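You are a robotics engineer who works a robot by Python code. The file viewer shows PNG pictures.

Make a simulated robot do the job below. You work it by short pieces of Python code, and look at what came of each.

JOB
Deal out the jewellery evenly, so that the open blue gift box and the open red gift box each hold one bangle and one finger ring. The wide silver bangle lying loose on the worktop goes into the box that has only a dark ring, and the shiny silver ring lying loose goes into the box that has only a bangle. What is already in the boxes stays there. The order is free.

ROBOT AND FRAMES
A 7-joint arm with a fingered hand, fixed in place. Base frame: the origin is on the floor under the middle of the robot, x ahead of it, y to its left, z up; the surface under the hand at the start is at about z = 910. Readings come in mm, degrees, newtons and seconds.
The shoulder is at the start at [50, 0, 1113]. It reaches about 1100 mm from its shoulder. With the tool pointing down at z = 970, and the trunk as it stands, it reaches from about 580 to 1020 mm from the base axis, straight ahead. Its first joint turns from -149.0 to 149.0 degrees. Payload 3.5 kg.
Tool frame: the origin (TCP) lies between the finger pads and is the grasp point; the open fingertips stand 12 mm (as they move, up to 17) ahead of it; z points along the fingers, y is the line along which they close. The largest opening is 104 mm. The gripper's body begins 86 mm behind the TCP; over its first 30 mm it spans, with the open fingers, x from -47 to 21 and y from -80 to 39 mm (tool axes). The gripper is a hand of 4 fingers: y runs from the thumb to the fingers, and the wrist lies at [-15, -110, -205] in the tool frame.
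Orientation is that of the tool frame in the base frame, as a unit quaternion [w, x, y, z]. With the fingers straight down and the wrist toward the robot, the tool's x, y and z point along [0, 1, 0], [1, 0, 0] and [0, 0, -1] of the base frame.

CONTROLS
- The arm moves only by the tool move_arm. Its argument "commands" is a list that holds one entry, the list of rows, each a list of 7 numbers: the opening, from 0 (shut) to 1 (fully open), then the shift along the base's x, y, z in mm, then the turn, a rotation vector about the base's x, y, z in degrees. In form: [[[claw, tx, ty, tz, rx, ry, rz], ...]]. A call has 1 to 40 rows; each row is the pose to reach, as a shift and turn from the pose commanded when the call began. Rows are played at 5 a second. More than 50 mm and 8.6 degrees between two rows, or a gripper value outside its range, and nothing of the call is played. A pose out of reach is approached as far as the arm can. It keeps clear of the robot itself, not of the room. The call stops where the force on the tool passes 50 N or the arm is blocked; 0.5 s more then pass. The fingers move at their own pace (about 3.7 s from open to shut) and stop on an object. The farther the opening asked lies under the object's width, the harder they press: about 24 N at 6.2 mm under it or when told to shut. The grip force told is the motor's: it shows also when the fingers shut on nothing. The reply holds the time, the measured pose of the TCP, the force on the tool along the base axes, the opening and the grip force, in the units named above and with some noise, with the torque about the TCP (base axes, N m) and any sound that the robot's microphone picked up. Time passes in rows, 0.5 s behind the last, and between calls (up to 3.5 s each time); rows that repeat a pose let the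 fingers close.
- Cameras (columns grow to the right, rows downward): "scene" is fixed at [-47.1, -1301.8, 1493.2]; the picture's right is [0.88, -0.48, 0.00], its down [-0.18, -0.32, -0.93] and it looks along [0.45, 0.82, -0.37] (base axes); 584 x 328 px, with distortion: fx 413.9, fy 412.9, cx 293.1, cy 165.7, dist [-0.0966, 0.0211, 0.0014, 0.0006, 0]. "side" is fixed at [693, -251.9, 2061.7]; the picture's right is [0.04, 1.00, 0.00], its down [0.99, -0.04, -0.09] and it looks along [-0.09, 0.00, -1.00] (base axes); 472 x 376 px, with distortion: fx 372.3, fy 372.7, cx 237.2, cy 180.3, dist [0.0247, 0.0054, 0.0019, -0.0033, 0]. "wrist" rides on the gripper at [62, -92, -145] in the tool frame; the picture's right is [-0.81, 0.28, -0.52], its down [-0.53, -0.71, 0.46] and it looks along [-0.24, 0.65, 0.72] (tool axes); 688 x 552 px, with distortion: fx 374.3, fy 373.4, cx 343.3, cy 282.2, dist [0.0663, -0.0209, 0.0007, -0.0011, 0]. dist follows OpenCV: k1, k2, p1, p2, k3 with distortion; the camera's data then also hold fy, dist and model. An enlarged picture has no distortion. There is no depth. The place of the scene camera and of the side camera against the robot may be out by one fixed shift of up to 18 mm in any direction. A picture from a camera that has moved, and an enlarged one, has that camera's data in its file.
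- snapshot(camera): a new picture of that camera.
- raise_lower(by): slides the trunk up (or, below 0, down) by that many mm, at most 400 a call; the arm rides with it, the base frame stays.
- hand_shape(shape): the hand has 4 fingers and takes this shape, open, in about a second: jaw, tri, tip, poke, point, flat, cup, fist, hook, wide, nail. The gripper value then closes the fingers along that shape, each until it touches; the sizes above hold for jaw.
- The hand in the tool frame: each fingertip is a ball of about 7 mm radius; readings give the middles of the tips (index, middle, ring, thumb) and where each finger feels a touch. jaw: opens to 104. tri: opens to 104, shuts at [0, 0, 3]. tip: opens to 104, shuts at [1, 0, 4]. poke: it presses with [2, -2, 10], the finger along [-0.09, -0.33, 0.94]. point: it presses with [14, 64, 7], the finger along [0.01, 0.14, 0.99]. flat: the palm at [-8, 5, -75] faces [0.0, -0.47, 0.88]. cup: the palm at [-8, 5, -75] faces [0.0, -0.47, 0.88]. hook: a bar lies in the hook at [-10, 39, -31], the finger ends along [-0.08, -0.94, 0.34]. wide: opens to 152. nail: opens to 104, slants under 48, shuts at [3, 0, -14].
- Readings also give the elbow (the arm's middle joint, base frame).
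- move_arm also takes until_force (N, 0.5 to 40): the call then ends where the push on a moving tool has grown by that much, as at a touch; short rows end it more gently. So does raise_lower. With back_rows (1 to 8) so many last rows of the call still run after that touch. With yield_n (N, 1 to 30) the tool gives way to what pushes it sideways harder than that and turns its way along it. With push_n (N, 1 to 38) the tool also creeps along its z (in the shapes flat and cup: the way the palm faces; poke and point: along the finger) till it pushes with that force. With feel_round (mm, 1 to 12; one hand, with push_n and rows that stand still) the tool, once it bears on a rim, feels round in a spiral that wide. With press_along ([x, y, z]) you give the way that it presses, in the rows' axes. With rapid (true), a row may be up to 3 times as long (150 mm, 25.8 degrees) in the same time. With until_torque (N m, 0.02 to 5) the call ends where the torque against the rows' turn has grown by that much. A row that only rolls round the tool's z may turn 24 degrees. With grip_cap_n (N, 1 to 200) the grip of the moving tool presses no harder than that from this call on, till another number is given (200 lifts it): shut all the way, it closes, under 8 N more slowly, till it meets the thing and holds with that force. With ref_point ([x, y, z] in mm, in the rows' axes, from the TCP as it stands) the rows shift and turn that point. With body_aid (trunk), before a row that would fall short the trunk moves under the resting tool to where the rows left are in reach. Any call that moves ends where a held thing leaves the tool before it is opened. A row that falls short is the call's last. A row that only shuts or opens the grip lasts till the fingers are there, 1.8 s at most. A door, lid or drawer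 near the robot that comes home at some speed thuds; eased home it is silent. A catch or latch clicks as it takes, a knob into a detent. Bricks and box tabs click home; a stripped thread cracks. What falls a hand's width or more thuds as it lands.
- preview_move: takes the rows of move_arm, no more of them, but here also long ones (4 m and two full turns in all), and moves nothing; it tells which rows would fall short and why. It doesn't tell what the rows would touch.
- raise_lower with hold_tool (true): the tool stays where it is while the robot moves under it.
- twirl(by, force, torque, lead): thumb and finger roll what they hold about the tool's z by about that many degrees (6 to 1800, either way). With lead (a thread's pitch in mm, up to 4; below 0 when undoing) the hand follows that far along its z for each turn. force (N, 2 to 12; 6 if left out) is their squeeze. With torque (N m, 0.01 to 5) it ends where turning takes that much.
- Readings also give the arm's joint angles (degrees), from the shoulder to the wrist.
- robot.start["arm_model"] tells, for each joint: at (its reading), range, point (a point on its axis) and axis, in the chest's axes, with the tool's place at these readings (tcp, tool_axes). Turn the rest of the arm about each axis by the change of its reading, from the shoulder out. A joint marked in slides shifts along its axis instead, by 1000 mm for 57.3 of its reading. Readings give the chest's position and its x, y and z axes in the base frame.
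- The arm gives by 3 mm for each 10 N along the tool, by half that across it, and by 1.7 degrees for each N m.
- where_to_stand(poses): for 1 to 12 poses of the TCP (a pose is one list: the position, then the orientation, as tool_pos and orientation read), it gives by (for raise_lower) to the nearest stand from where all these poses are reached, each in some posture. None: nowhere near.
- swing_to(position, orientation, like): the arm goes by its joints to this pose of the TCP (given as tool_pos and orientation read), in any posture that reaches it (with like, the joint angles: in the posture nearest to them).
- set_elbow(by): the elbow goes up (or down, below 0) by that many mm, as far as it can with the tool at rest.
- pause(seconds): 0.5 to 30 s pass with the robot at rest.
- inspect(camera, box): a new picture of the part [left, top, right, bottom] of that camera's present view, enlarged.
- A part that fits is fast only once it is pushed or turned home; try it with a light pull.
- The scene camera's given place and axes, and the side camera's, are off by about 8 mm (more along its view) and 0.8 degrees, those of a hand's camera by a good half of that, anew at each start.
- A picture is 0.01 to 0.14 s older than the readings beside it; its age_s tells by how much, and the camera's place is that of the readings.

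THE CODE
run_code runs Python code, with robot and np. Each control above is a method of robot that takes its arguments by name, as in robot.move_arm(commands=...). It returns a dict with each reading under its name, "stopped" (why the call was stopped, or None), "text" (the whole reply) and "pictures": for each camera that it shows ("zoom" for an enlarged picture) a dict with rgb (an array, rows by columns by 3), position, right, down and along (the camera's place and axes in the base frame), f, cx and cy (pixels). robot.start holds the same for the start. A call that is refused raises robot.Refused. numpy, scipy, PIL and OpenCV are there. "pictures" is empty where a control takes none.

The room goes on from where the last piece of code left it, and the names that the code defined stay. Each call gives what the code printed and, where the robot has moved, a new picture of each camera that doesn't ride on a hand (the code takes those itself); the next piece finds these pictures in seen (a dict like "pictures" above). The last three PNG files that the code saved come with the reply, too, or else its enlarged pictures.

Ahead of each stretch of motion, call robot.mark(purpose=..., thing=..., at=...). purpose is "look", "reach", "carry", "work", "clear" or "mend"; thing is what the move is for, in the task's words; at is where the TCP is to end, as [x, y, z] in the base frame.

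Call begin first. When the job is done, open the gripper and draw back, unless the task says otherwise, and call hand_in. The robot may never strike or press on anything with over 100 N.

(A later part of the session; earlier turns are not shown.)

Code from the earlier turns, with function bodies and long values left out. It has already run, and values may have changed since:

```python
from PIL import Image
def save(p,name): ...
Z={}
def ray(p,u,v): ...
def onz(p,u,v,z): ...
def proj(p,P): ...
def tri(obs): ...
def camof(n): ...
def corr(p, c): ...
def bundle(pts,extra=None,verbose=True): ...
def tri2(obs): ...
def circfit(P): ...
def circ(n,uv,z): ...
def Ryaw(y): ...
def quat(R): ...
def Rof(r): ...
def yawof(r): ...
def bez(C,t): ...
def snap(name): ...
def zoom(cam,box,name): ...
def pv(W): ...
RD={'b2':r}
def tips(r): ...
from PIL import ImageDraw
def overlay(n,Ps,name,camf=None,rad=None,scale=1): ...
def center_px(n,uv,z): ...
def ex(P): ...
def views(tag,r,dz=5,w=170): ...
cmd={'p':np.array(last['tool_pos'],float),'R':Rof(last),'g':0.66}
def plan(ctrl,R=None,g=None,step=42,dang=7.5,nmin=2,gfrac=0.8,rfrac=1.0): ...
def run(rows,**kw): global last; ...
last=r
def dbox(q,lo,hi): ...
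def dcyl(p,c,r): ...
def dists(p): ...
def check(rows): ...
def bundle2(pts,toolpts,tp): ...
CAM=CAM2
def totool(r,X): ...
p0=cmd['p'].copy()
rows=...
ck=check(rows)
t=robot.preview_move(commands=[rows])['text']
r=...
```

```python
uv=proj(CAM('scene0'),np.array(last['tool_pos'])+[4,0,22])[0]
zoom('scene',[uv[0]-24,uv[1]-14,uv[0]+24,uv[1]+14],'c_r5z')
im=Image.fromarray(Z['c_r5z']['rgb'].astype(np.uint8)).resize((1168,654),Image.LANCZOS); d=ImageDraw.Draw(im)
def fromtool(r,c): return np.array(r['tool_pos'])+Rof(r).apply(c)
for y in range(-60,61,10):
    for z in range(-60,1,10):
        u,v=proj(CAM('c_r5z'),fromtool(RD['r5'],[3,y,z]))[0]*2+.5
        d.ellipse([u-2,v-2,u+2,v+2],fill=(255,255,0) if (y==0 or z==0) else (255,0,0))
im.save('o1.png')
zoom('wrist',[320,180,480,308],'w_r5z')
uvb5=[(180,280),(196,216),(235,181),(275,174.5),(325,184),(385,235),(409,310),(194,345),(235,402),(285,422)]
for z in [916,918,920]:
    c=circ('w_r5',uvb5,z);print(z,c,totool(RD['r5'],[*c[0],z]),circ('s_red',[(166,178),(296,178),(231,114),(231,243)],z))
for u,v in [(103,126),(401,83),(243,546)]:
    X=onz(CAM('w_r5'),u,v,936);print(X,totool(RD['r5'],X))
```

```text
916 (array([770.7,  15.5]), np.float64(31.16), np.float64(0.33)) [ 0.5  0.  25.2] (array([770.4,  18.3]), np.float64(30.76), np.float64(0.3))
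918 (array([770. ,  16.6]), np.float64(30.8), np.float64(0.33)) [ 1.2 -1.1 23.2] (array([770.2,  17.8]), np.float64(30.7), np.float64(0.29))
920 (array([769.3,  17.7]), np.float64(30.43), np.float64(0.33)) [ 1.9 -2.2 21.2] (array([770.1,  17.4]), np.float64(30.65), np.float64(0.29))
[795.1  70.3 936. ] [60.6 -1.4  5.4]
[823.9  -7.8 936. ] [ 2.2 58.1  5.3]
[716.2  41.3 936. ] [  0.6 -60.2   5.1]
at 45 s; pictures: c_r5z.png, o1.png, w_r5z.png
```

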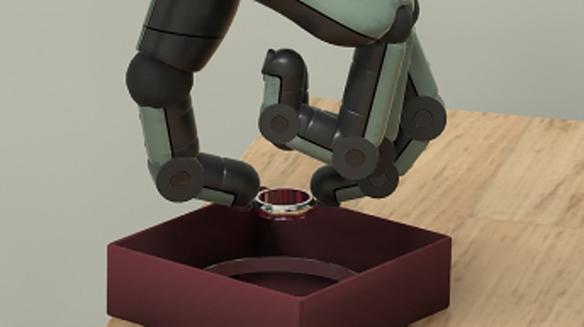

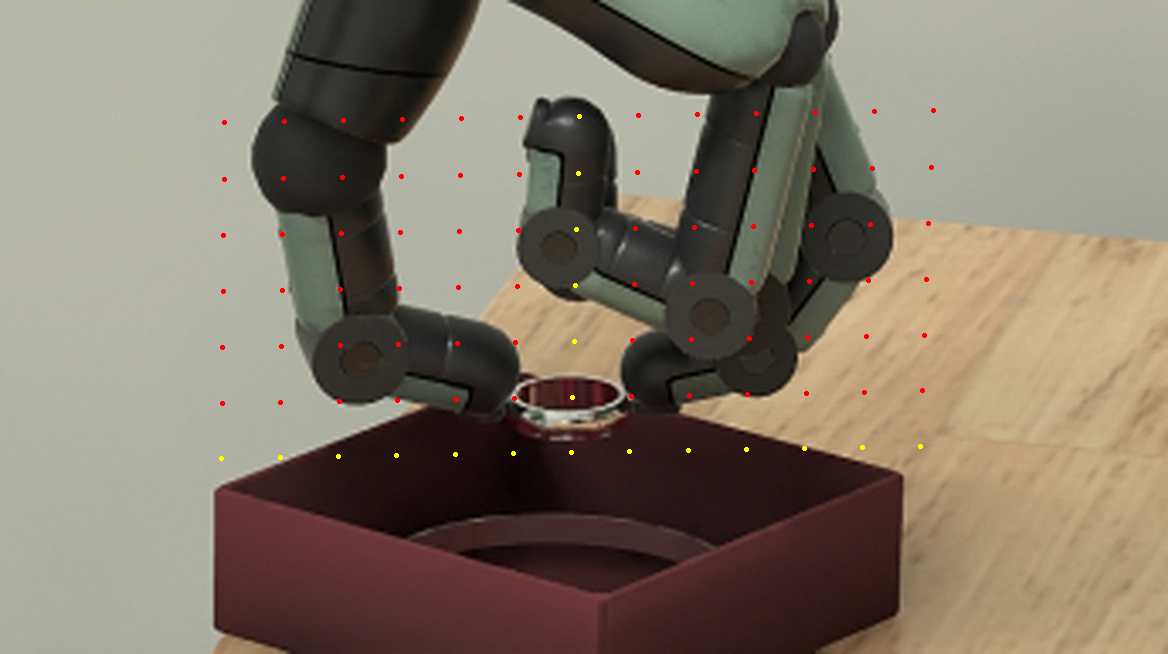

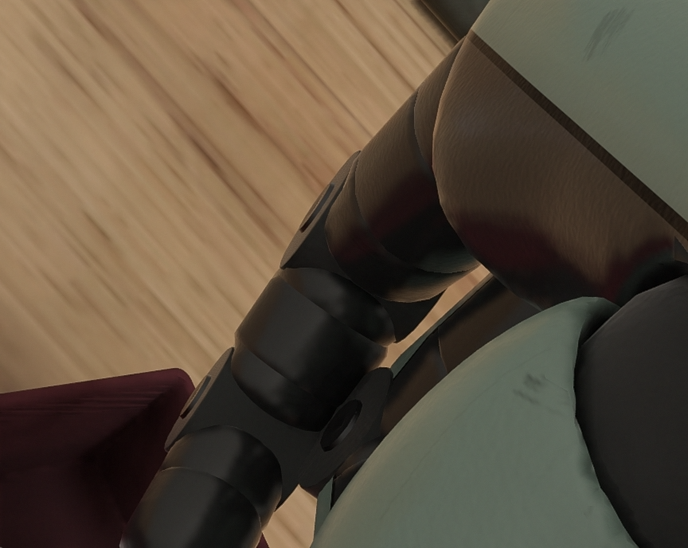

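```python
dxy=Rof(last).apply([0,-1.8,0])
robot.mark(purpose='carry',thing='shiny silver ring',at=[float(cmd['p'][0]+dxy[0]),float(cmd['p'][1]+dxy[1]),908.2])
zs=[939,934.5,929.5,924.5,920,916,913,911,909.7,908.8,908.2]
rows=[[0,dxy[0]*min(1,(i+1)/3),dxy[1]*min(1,(i+1)/3),z-cmd['p'][2],0,0,0] for i,z in enumerate(zs)]
r=run(rows,until_force=2.0)
views('r6',r,-14,160)
```

```text
t: 48.5
tool_pos: [770.0, 15.3, 908.7]
orientation: [0.0, 0.845, 0.535, 0.002]
force: [-0.1, 0.8, 1.0]
moment: [0.01, 0.0, 0.0]
grip_width: 15.6
grasp_force: 5.7
shape: nail
fingertips: [[3.5, 14.9, -12.4], [-8.9, -2.5, -56.9], [-24.9, -4.9, -64.2], [3.5, -16.8, -15.6]]
touch: [[3.0, 9.8, -7.7], -, -, [1.8, -12.7, -7.2]]
joint angles: [-4.4, 90.1, 6.1, 6.2, -20.3, -58.4, 35.5]
elbow: [564.5, 37.7, 1116.0]
joints allow a turn about the tool's z of: [100.0, -150.0]
trunk travel left (down, up): [-599.0, 111.0]
chest position: [0.2, 0.2, 1112.7]
chest axes: [[1.0, 0.0, 0.0004], [0.0, 1.0, -0.0005], [-0.0004, 0.0005, 1.0]]
stopped in row 11: the force on the tool changed by as much as was asked; the commanded pose now lies on the row's line, as far along as the tool got
cmd [768.4  15.4 908.2] 0 rot [  0.2  -0.2 -25.3]
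at 48 s; pictures: scene, side, w_r6.png, c_r6.png, s_r6.png
```

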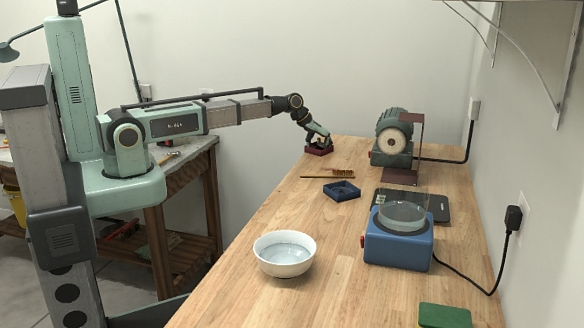

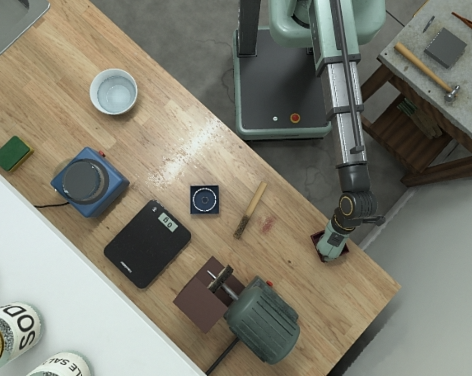

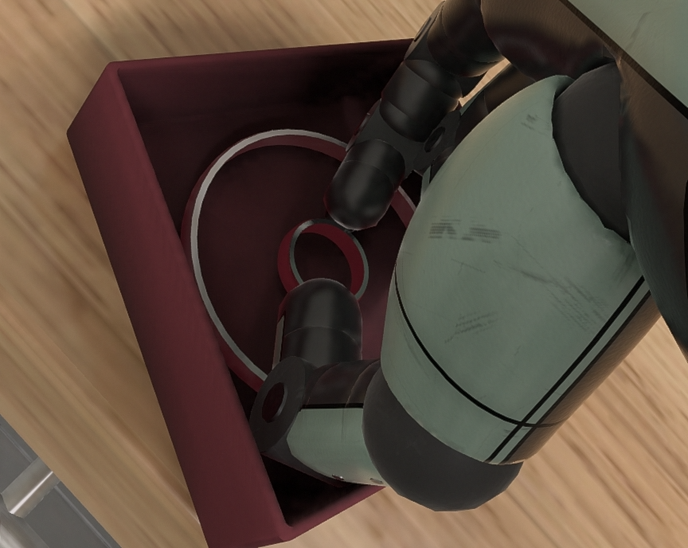

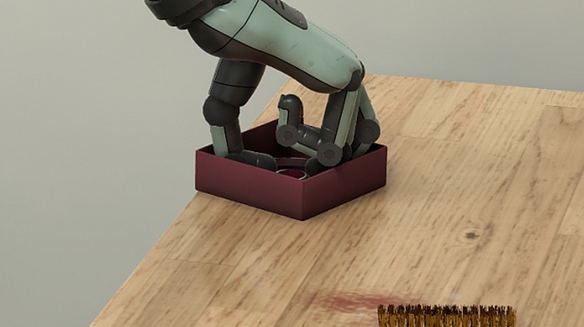

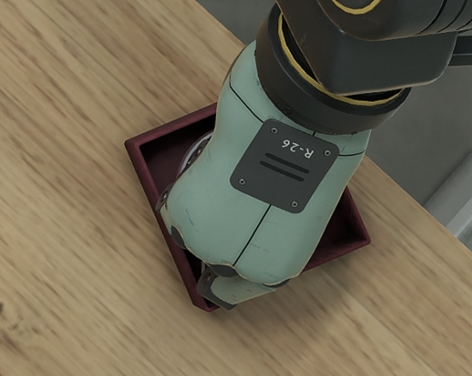

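```python
cmd['p'][2]=908.7
robot.mark(purpose='clear',thing='shiny silver ring',at=[768.4,15.4,960])
r=run([[0.22,0,0,0,0,0,0]])
views('r7',r,-14,160)
```

```text
t: 50.0
tool_pos: [770.2, 15.5, 908.8]
orientation: [0.0, 0.845, 0.535, 0.002]
force: [-0.4, 0.3, 1.4]
mean force: [0.14, 0.06, 1.08]
moment: [0.01, -0.03, 0.0]
grip_width: 24.3
grasp_force: 0.1
shape: nail
fingertips: [[1.9, 18.1, -13.1], [-8.9, -2.5, -56.9], [-24.9, -4.9, -64.2], [3.2, -21.4, -15.2]]
touch: [[1.3, 27.4, -9.0], -, -, [-6.9, -50.0, -25.8]]
joint angles: [-4.4, 90.2, 6.1, 6.2, -20.3, -58.5, 35.4]
elbow: [564.5, 37.7, 1116.0]
joints allow a turn about the tool's z of: [100.0, -150.0]
trunk travel left (down, up): [-599.0, 111.0]
chest position: [0.2, 0.3, 1112.8]
chest axes: [[1.0, 0.0, 0.0004], [0.0, 1.0, -0.0005], [-0.0004, 0.0005, 1.0]]
cmd [768.4  15.4 908.7] 0.22 rot [  0.2  -0.2 -25.3]
at 50 s; pictures: scene, side, w_r7.png, c_r7.png, s_r7.png
```

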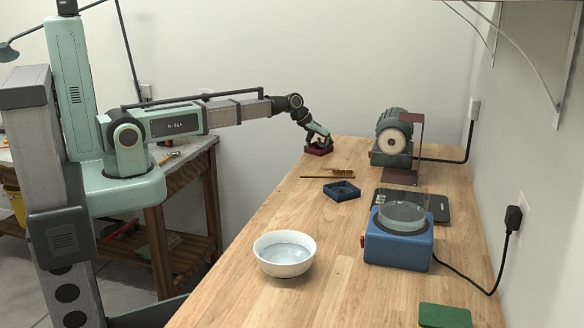

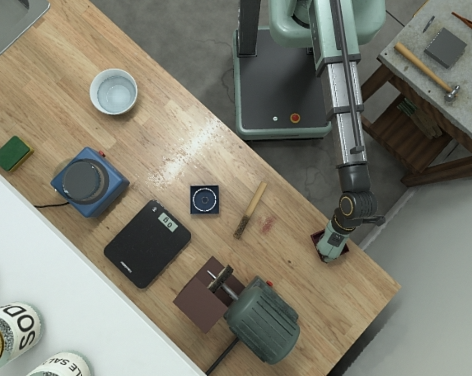

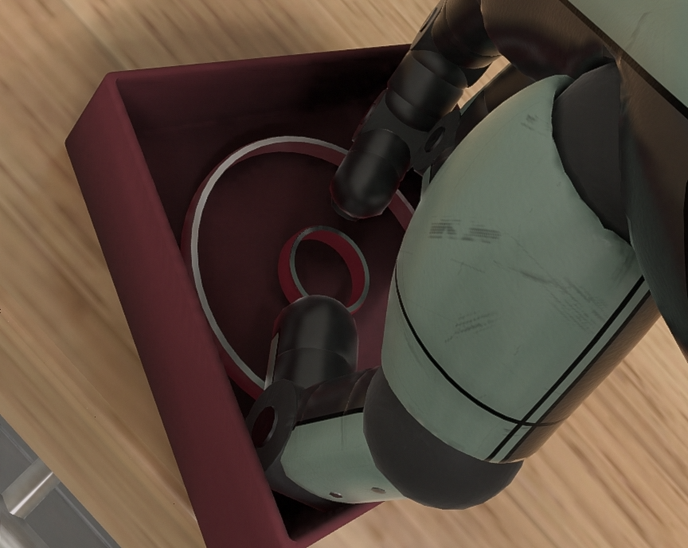

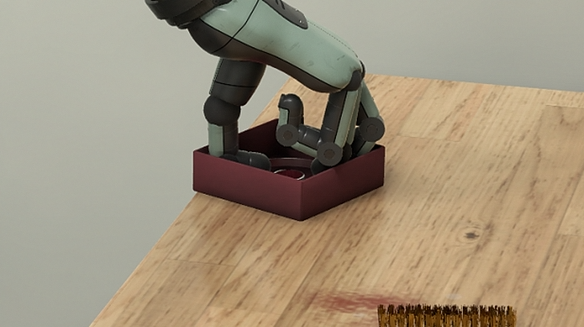

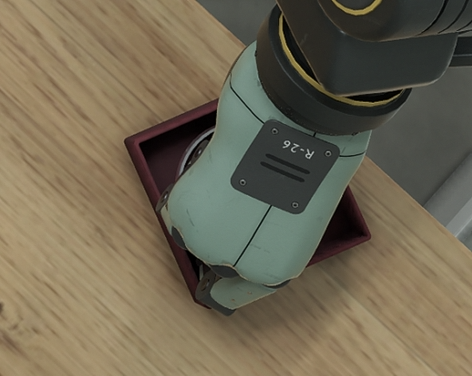

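```python
robot.mark(purpose='clear',thing='shiny silver ring',at=[665,-55,1080])
d=Rof(last).apply([0,1.0,0])
r=run([[0.22,d[0]*s,d[1]*s,dz,0,0,0] for s,dz in [(0.3,2),(0.8,5),(1,10),(1,16)]])
if 'touch' not in r['text']:
    p0=cmd['p'].copy()
    rows=plan([[p0[0],p0[1],1000],[p0[0],p0[1],1050],[665,-55,1080]],step=22)
    k=[i for i,w in enumerate(rows) if p0[2]+w[3]>955][0]
    for i,w in enumerate(rows): w[0]=0.22 if i<=k else min(1,0.22+0.78*(i-k)/(len(rows)-1-k-2))
    print(len(rows),k)
    r=run(rows)
zoom('side',[300,215,360,275],'f_red')
zoom('side',[174,170,234,230],'f_blue')
zoom('scene',[280,120,420,210],'f_scene');
```

```text
t: 51.5
tool_pos: [769.9, 15.2, 925.3]
orientation: [0.0, 0.845, 0.535, 0.002]
force: [-0.1, 0.3, 0.8]
moment: [0.02, 0.02, -0.01]
grip_width: 23.3
grasp_force: 0.2
shape: nail
fingertips: [[2.3, 19.6, -13.3], [-9.1, -3.8, -48.1], [-24.8, -6.7, -56.8], [2.2, -18.8, -15.0]]
joint angles: [-4.4, 91.6, 6.1, 6.2, -19.9, -59.8, 34.8]
elbow: [564.4, 38.8, 1128.1]
joints allow a turn about the tool's z of: [100.0, -150.0]
trunk travel left (down, up): [-599.0, 111.0]
chest position: [0.3, 0.2, 1112.7]
chest axes: [[1.0, 0.0, 0.0002], [0.0, 1.0, -0.0005], [-0.0002, 0.0005, 1.0]]
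cmd [769.3  14.9 924.7] 0.22 rot [  0.2  -0.2 -25.3]
14 3
t: 55.0
tool_pos: [665.5, -55.2, 1080.6]
orientation: [0.0, 0.845, 0.535, 0.002]
force: [0.3, 0.7, 0.0]
moment: [0.0, 0.0, 0.02]
grip_width: 93.0
grasp_force: 0.0
shape: nail
fingertips: [[0.2, 57.3, 2.2], [-9.0, -4.7, -47.3], [-24.7, -6.3, -54.6], [1.4, -59.0, 2.2]]
joint angles: [2.6, 108.7, 3.9, 4.0, -13.7, -74.3, 22.3]
elbow: [463.4, -20.5, 1257.0]
joints allow a turn about the tool's z of: [80.0, -80.0]
trunk travel left (down, up): [-599.0, 111.0]
chest position: [0.2, 0.1, 1112.8]
chest axes: [[1.0, 0.0, 0.0004], [0.0, 1.0, -0.0004], [-0.0004, 0.0004, 1.0]]
cmd [ 665.  -55. 1080.] 1 rot [  0.2  -0.2 -25.3]
at 55 s; pictures: scene, side, f_red.png, f_blue.png, f_scene.png
```

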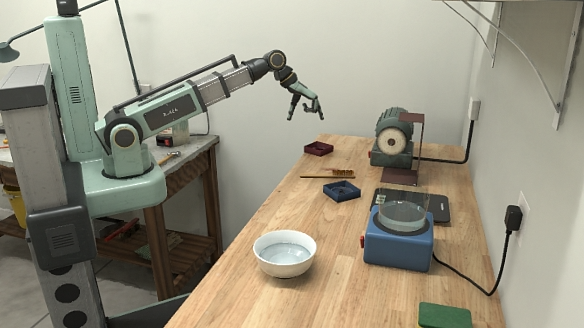

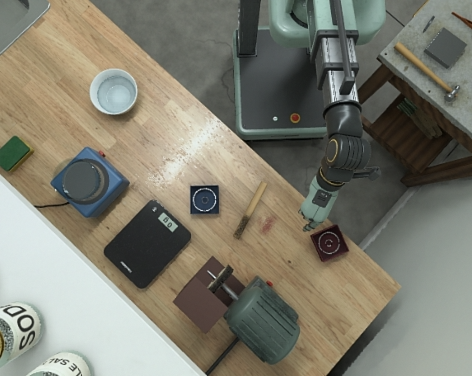

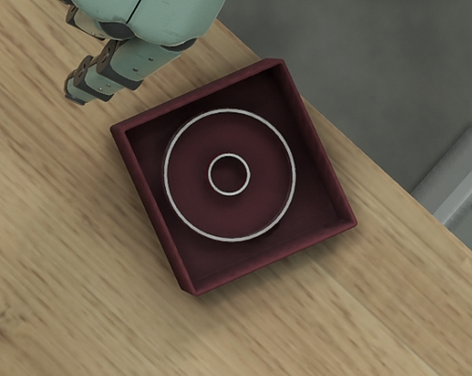

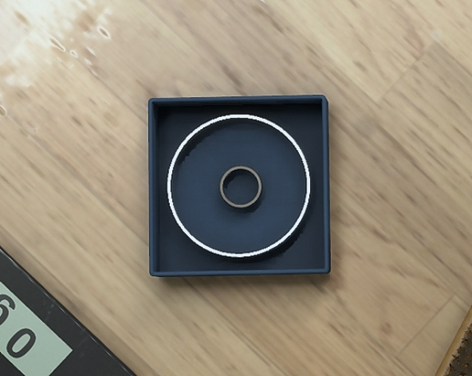

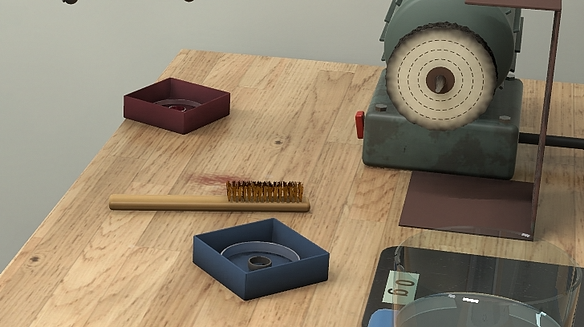

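Request:
hand_in()

```text
Handed in.
```

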